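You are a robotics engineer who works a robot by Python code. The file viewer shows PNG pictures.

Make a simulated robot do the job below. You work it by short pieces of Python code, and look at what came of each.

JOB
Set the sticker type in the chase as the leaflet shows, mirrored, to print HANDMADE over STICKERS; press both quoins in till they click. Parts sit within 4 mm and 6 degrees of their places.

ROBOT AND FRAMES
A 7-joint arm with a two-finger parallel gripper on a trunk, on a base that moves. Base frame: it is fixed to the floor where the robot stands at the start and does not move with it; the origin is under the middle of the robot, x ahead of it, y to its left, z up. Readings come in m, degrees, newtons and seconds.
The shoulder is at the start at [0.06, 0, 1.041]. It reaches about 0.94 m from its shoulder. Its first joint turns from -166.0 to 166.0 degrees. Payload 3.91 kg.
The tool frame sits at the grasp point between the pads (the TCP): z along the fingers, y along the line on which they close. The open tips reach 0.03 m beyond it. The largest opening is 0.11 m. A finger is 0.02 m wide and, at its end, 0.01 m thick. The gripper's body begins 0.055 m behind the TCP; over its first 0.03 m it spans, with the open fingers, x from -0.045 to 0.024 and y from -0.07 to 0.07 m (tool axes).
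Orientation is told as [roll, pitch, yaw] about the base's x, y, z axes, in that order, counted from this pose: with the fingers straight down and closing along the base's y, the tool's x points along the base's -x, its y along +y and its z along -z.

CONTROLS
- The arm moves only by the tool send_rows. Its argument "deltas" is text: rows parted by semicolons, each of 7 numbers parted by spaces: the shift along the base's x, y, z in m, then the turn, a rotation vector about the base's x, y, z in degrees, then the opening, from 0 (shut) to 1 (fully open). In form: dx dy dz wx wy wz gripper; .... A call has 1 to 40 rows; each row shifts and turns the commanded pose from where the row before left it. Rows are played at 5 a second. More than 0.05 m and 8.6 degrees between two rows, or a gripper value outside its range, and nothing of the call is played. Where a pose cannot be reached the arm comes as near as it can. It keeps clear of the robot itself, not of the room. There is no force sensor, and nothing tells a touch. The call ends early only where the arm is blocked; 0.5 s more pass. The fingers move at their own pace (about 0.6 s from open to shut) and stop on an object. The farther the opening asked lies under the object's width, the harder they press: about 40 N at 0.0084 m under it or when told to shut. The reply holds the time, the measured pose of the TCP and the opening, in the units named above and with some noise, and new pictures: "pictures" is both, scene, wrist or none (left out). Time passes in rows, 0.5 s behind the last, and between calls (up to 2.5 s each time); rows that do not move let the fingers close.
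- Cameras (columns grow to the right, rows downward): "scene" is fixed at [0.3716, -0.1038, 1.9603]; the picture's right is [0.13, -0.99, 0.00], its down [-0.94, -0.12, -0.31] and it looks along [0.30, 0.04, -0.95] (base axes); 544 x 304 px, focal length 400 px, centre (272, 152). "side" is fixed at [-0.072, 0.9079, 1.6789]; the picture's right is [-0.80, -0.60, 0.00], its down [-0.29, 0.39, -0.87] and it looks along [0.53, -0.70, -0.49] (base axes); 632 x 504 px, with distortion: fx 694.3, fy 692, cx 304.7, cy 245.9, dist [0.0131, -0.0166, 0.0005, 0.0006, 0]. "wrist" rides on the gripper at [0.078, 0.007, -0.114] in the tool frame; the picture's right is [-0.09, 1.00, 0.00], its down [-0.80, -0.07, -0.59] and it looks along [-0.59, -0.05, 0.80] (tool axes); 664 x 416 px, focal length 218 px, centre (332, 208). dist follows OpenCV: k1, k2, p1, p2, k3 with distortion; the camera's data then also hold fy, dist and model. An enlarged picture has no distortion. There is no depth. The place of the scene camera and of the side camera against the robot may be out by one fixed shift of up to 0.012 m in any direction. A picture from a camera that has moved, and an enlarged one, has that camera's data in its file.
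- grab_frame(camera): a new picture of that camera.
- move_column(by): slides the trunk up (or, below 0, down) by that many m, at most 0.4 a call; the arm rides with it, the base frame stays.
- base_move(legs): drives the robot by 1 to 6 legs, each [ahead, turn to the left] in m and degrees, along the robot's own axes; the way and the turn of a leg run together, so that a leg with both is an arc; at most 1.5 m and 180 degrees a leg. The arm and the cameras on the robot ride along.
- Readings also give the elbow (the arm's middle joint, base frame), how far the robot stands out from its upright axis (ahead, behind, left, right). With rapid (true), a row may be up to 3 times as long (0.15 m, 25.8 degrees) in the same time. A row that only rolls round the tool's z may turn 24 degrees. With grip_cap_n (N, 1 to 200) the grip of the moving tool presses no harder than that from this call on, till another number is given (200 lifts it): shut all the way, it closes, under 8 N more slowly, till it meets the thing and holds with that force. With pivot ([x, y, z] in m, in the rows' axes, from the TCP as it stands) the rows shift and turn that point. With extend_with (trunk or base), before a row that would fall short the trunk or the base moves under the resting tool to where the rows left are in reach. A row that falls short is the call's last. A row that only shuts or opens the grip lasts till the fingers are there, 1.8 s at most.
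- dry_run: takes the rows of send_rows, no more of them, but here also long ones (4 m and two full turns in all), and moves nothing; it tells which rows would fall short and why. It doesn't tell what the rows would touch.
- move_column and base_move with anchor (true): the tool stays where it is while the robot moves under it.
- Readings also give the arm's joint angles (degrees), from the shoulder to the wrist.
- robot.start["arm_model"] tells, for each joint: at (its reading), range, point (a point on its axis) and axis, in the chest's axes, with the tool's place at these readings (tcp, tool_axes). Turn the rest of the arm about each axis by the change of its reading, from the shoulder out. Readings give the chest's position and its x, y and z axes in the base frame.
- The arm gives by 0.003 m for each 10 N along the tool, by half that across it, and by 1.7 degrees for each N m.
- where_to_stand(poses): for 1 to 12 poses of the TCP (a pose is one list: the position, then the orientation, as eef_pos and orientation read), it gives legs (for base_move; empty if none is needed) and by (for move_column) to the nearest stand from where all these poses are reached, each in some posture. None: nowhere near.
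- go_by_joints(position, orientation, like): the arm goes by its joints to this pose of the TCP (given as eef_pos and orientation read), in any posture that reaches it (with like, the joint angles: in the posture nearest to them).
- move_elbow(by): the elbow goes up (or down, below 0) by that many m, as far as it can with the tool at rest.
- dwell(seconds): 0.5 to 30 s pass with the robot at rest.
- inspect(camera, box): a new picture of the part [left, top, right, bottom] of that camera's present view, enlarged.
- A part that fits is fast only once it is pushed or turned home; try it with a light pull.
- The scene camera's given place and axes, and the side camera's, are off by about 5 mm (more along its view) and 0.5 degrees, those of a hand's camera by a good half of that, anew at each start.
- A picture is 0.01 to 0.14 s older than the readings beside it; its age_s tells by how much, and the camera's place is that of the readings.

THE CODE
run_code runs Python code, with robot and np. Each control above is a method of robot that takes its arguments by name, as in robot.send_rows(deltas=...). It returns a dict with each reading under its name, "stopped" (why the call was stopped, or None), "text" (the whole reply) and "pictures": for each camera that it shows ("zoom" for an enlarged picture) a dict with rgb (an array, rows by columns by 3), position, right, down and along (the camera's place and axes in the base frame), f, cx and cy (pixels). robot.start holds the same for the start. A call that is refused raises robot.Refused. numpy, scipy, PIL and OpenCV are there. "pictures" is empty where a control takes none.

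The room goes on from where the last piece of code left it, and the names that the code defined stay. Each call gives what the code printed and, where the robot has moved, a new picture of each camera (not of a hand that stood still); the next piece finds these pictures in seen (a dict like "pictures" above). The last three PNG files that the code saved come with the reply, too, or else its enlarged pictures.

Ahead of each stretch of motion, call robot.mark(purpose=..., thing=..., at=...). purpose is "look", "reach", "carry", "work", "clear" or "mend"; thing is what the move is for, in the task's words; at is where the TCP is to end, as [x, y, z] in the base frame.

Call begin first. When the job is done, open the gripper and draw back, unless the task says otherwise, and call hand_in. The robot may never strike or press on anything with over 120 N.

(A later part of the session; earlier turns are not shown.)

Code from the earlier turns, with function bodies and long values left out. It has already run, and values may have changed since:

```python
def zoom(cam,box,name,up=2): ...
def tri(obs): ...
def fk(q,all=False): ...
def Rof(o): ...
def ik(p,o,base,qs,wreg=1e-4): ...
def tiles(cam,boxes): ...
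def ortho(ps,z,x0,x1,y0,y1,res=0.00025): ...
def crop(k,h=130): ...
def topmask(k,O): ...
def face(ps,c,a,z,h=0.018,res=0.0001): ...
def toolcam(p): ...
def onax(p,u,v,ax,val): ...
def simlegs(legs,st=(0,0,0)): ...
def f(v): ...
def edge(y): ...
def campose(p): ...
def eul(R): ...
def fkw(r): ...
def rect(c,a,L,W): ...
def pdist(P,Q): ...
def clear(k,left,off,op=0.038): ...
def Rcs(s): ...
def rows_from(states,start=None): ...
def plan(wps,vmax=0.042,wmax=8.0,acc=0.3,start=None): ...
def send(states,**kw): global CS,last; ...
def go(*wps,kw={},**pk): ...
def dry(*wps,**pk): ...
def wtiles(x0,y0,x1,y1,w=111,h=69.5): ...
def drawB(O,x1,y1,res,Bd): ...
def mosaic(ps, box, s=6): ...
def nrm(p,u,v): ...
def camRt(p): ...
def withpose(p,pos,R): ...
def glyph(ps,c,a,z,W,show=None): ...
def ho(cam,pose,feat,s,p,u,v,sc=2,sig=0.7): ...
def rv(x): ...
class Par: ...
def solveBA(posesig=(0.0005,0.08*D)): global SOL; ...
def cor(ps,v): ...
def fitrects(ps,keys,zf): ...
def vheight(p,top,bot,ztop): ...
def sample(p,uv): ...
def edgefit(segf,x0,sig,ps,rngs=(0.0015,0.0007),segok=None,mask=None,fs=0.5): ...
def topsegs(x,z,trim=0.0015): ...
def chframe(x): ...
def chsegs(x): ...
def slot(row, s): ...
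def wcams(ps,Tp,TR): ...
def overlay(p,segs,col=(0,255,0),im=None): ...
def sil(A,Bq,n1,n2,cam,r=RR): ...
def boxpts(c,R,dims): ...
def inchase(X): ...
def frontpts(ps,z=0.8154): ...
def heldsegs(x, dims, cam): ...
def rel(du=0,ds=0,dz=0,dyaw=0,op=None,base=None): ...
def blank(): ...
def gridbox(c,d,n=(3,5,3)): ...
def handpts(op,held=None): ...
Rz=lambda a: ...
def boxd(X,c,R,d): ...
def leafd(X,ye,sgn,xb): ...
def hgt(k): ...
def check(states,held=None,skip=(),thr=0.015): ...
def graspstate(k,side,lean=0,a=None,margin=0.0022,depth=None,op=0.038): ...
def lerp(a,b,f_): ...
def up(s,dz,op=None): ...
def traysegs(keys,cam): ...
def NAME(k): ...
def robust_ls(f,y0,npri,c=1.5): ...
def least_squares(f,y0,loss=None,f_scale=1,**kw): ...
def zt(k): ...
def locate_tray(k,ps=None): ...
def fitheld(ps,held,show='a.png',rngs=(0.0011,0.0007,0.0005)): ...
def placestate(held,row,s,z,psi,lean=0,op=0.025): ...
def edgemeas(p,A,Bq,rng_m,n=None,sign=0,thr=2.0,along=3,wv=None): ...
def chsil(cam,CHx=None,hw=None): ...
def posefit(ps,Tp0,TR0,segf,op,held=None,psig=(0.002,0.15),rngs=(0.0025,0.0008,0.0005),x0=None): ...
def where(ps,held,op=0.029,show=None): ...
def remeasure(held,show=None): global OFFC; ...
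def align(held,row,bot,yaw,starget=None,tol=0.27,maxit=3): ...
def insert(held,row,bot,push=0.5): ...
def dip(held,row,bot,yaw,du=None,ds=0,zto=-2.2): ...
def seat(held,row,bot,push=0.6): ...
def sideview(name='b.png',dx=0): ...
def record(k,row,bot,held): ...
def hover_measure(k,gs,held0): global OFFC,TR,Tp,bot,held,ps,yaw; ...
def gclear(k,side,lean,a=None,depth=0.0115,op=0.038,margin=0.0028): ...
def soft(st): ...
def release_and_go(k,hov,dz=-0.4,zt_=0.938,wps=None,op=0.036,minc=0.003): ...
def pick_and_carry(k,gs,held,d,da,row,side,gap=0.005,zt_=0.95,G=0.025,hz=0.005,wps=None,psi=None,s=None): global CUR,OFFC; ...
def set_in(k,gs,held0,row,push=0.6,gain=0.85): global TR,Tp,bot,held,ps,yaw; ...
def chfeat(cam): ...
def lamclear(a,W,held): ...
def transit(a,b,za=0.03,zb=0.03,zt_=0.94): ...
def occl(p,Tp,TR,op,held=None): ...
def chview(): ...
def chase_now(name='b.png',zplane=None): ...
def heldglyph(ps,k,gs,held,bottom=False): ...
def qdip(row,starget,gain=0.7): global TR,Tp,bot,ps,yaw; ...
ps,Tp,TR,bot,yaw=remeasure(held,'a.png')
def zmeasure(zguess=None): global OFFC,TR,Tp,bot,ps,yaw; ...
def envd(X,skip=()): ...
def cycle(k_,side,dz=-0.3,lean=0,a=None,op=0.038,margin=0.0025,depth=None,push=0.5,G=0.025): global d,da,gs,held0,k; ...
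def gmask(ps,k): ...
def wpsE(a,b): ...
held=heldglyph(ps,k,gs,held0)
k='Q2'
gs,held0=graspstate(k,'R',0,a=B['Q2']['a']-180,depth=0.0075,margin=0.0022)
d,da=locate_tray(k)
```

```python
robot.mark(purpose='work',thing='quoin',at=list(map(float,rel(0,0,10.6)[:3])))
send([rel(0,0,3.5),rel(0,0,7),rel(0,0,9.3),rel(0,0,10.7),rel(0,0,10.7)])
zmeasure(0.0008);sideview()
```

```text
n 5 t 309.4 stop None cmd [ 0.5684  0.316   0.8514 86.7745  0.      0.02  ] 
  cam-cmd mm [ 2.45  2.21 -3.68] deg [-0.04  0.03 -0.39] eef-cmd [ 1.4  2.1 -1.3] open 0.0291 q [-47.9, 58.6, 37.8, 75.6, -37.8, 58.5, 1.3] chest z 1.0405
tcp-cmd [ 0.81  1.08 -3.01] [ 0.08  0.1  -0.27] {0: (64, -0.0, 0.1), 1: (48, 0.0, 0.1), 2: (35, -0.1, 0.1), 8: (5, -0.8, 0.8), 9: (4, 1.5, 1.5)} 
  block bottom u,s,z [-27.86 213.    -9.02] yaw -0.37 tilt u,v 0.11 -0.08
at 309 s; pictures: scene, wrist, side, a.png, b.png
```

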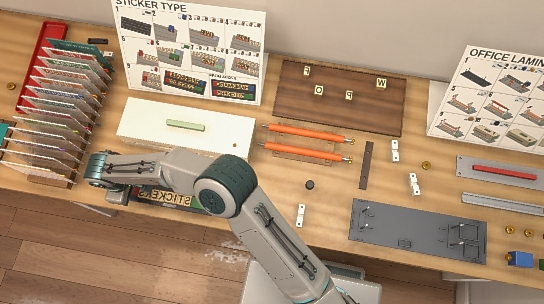

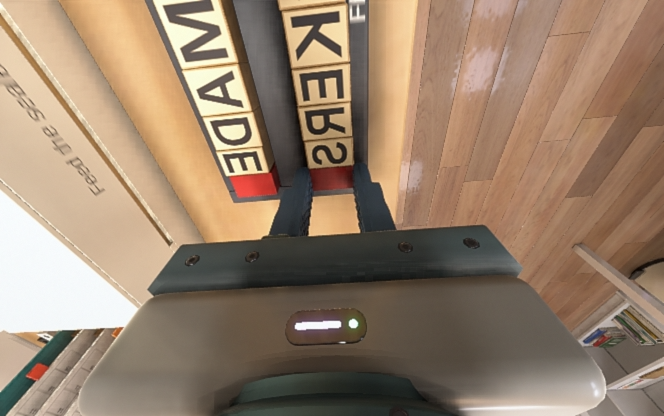

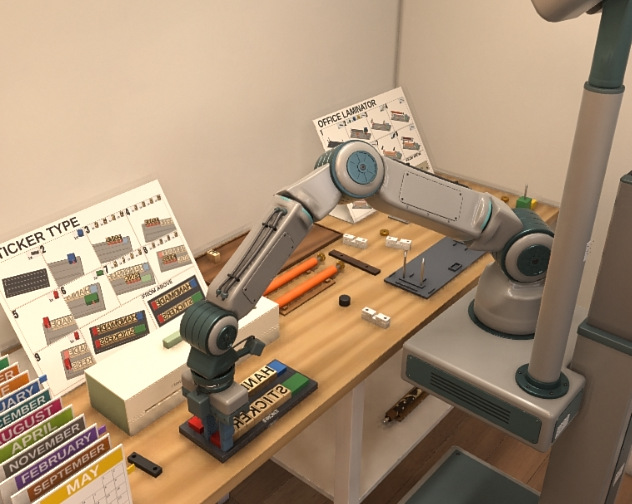

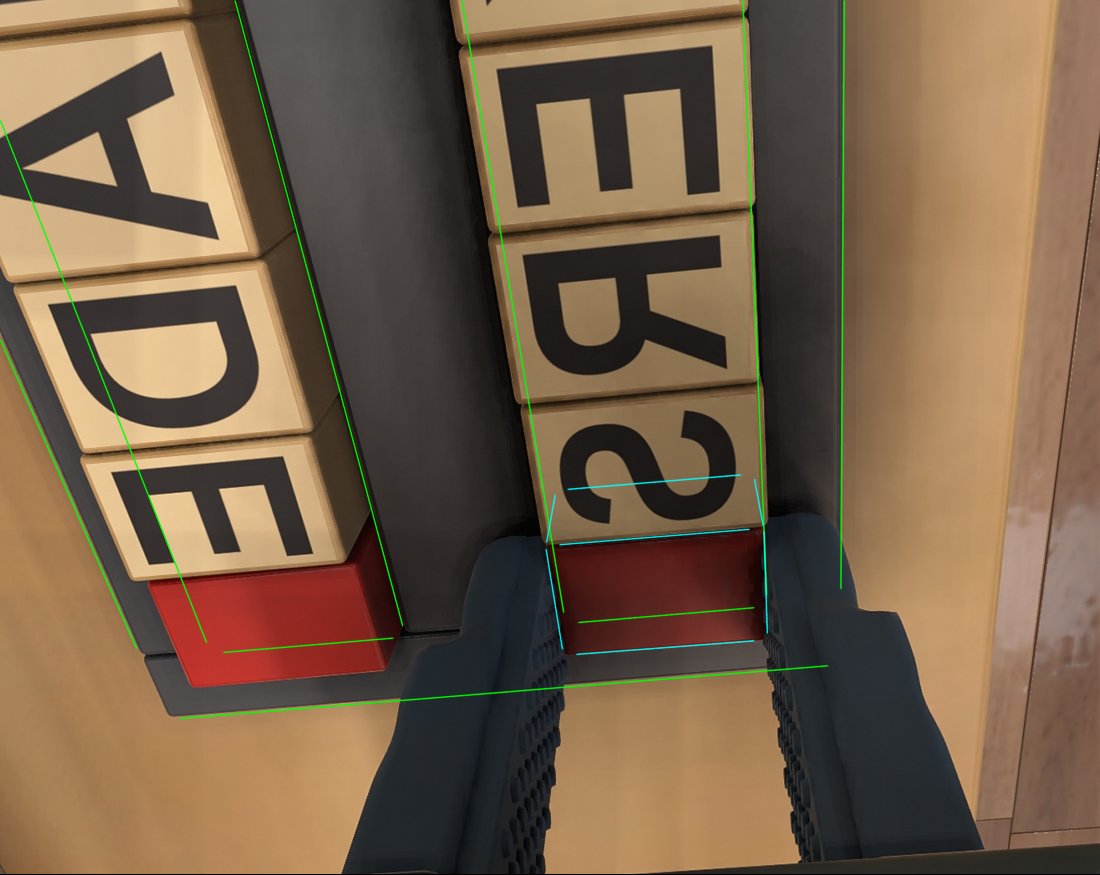

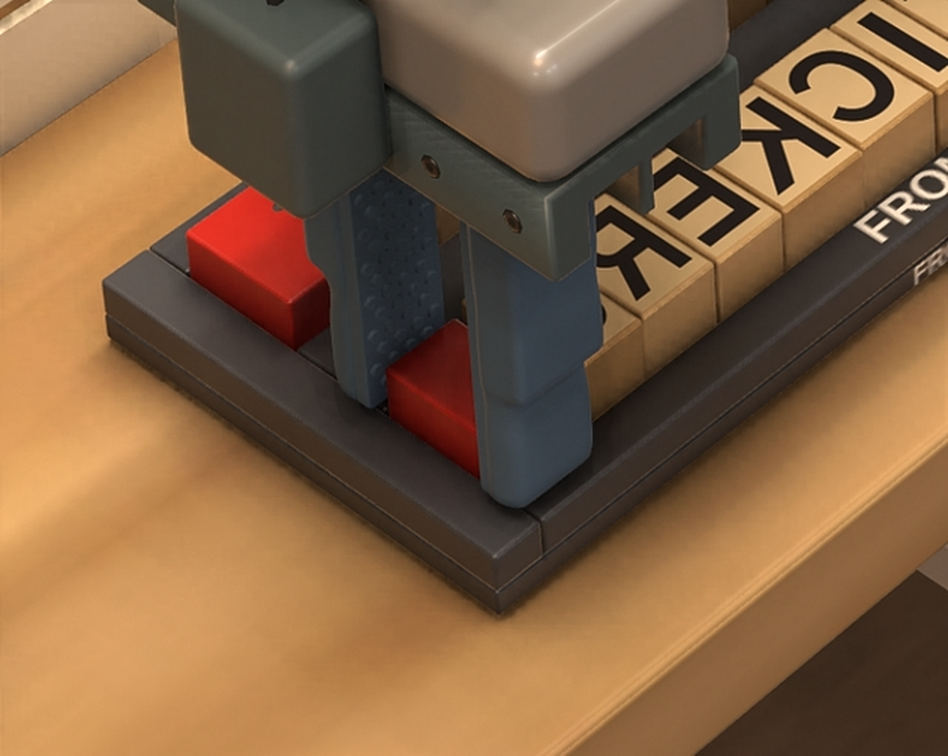

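```python
record('Q2',-1,bot,held)
r1=rel(0,0,-1.8,op=0.036)
w1=up(r1,0.035)
w2=np.array([0.565,0.24,0.98,80,0,0.08]);w3=np.array([0.57,0.02,1.03,55,0,0.11])
st=soft(plan([w1,w2,w3],start=r1,acc=0.22));b=check([r1]+st)
print(len(st),np.round(st[:8],4))
txt=robot.dry_run(deltas=rows_from([r1]+st))['text'];print(txt[:300])
assert 'every row' in txt and min(v for n,v in b.items() if n not in('chase','row-1'))>0.003,b
robot.mark(purpose='clear',thing='quoin',at=list(map(float,w3[:3])))
send([r1]);send(st)
chase_now()
```

```text
row -1 ends at 222.06
clear mm {'chase': 3.9, 'row1': 13.5}
15 [[ 0.5684  0.316   0.8543 86.7745  0.      0.036 ]
 [ 0.5684  0.316   0.8679 86.7745  0.      0.036 ]
 [ 0.5683  0.3155  0.8904 86.7338  0.      0.0364]
 [ 0.5675  0.3034  0.9192 85.7035  0.      0.0454]
 [ 0.5661  0.2787  0.9501 83.5443  0.      0.0617]
 [ 0.565   0.2469  0.9761 80.6509  0.      0.0777]
 [ 0.5651  0.2097  0.9939 76.9407  0.      0.0878]
 [ 0.5656  0.1709  1.0078 72.7102  0.      0.0957]]
every row is in reach
n 1 t 310.2 stop None cmd [ 0.5684  0.316   0.8496 86.7745  0.      0.036 ] 
  cam-cmd mm [1.62 0.73 0.57] deg [ 0.01  0.1  -0.33] eef-cmd [0.8 3.  0.9] open 0.0361 q [-48.0, 58.6, 37.8, 75.3, -37.8, 58.7, 1.2] chest z 1.0408
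n 15 t 313.6 stop None cmd [ 0.57  0.02  1.03 55.    0.    0.11] 
  cam-cmd mm [2.05 2.65 0.01] deg [ 0.26 -0.15 -0.22] eef-cmd [0.9 0.7 1.2] open 0.1088 q [-7.4, 8.0, 45.1, 121.2, -6.9, 53.2, -2.8] chest z 1.0419
chase moved [array([-0.1 ,  0.53,  0.07]), array([-0.  , -0.6 ,  0.05])]
at 314 s; pictures: scene, wrist, side, b.png
```

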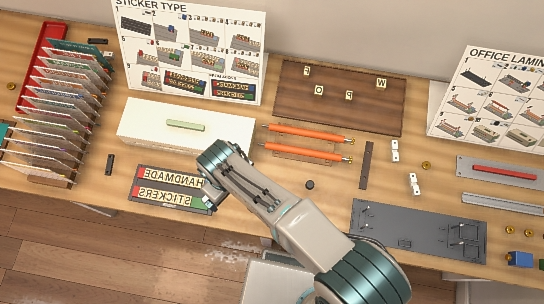

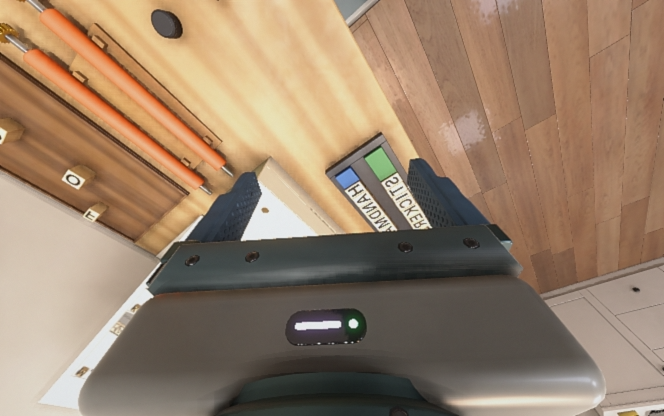

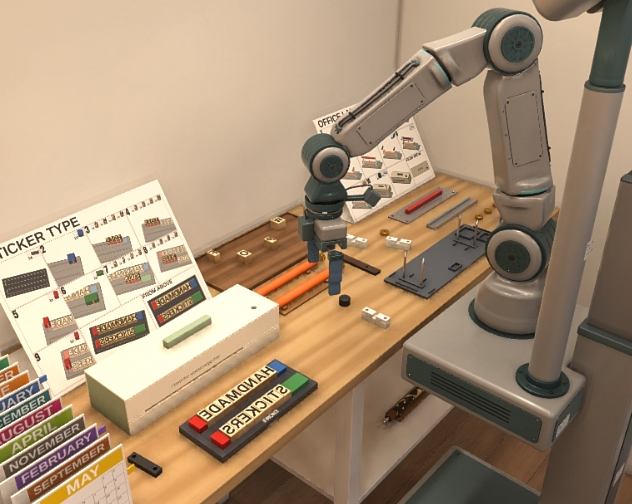

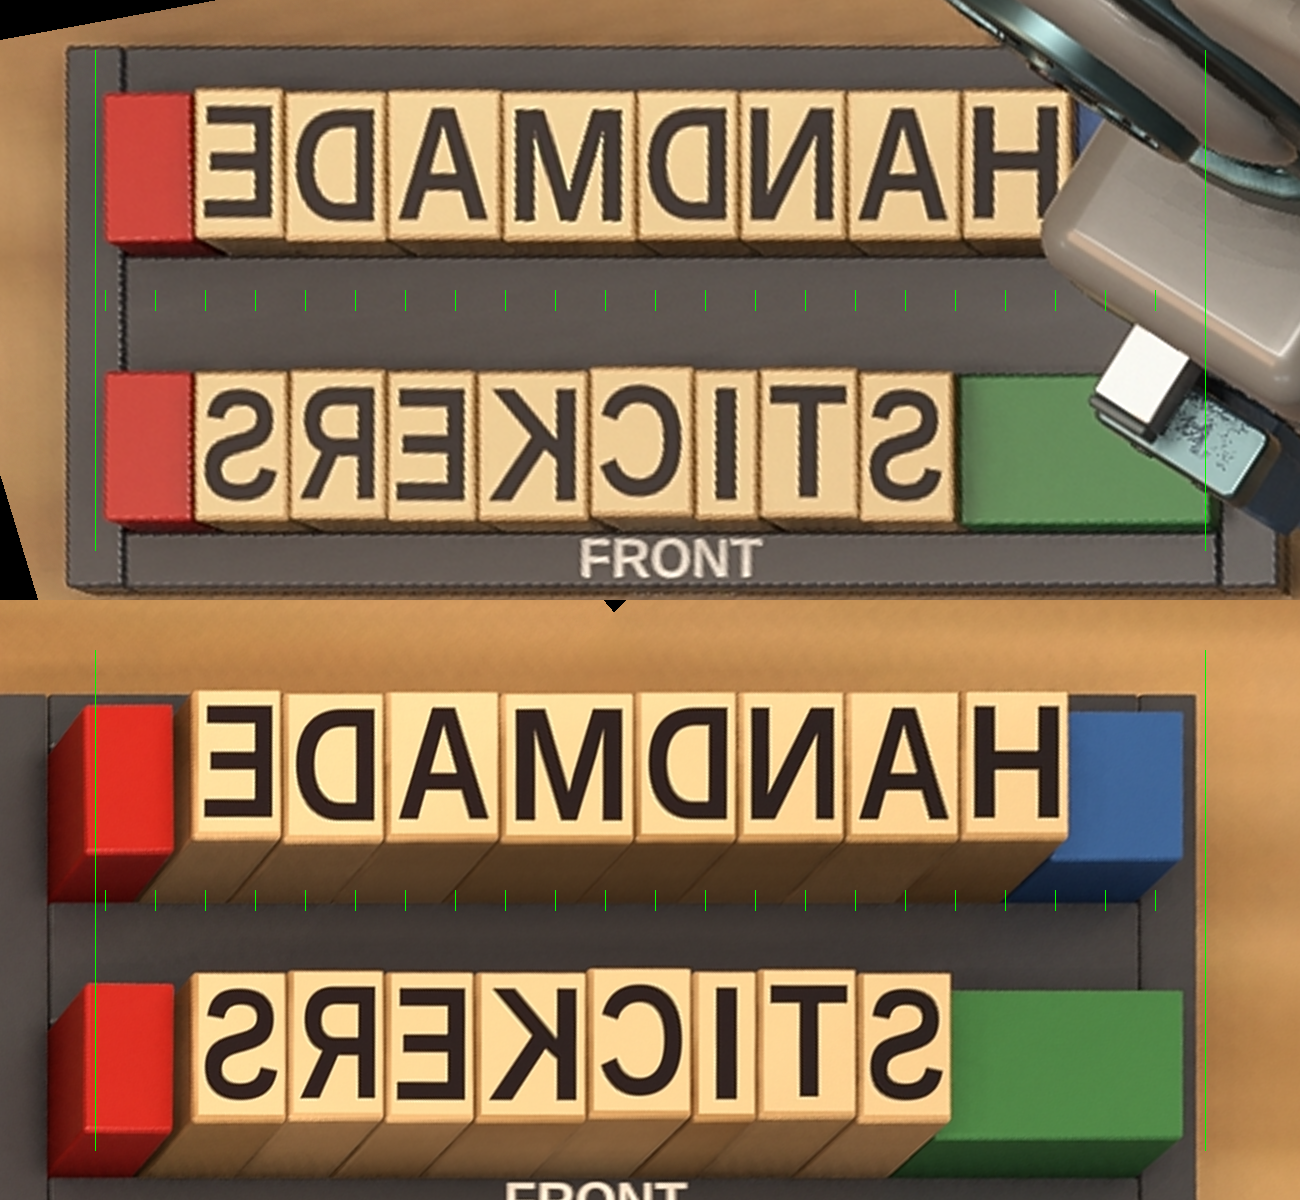

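```python
zoom('scene',[155,60,265,110],'a.png');zoom('side',[170,345,330,470],'b.png');zoom('scene',[265,50,415,140],'c.png')
```

```text
at 314 s; pictures: a.png, b.png, c.png
```

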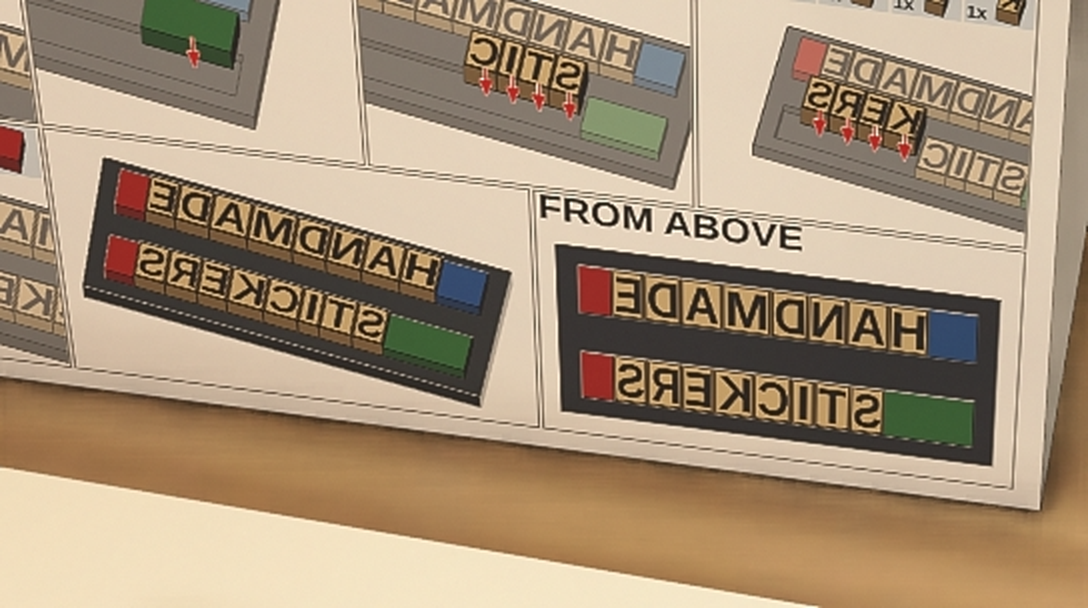

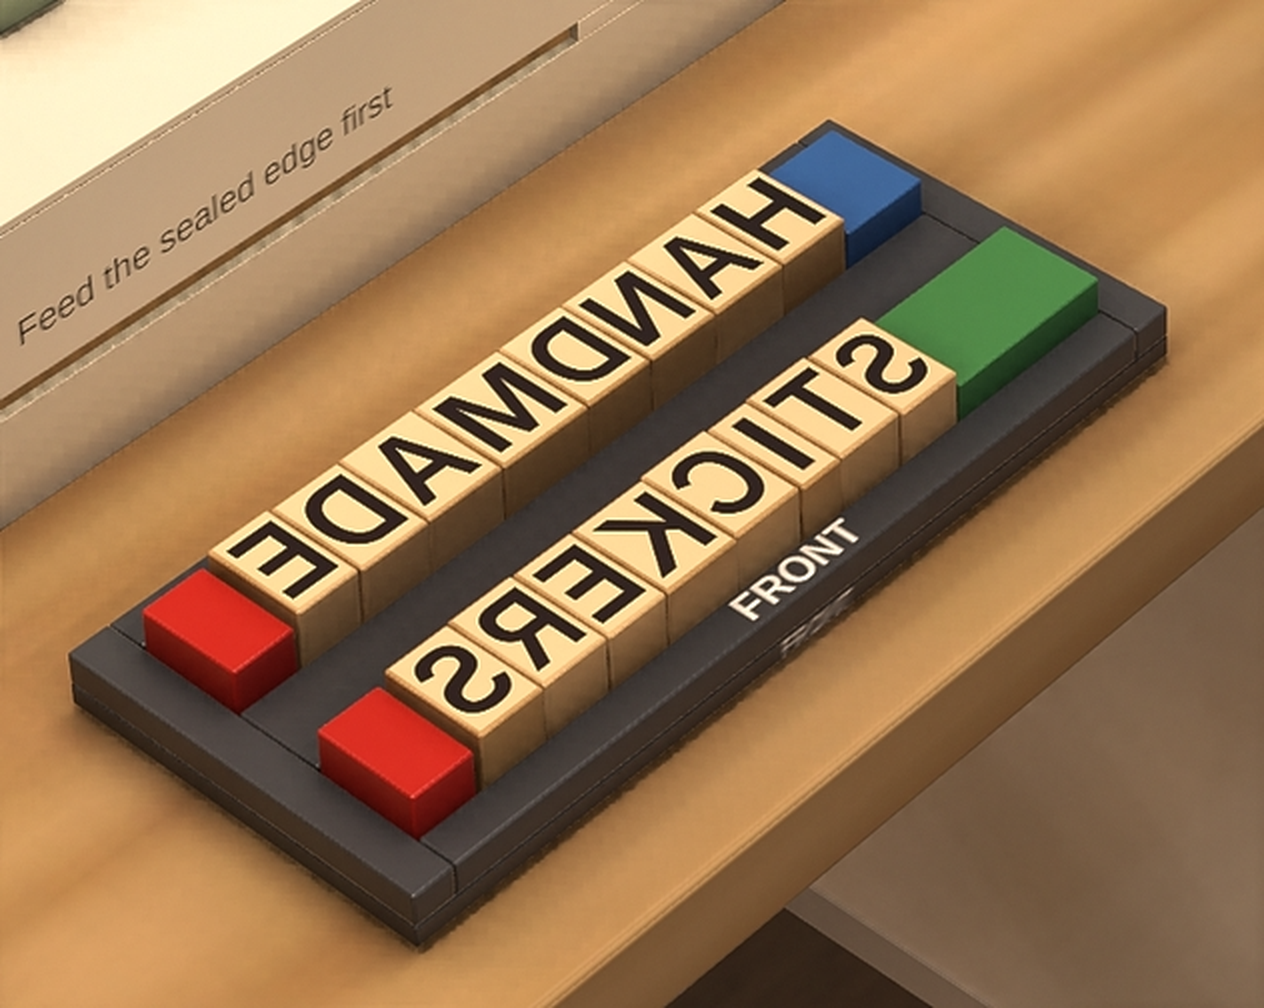

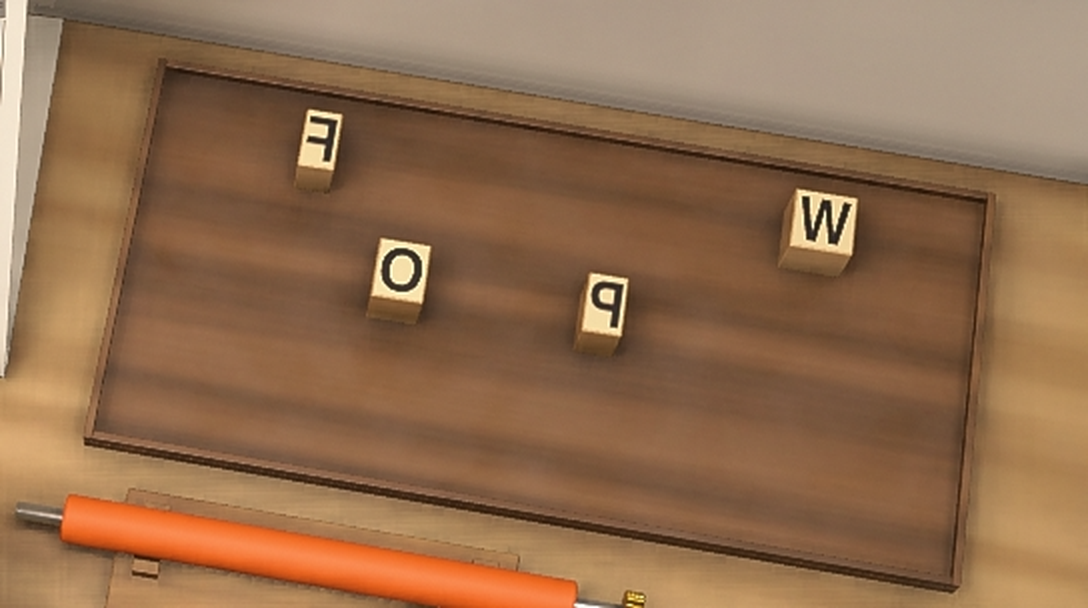

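Request:
hand_in()

```text
Handed in.
```

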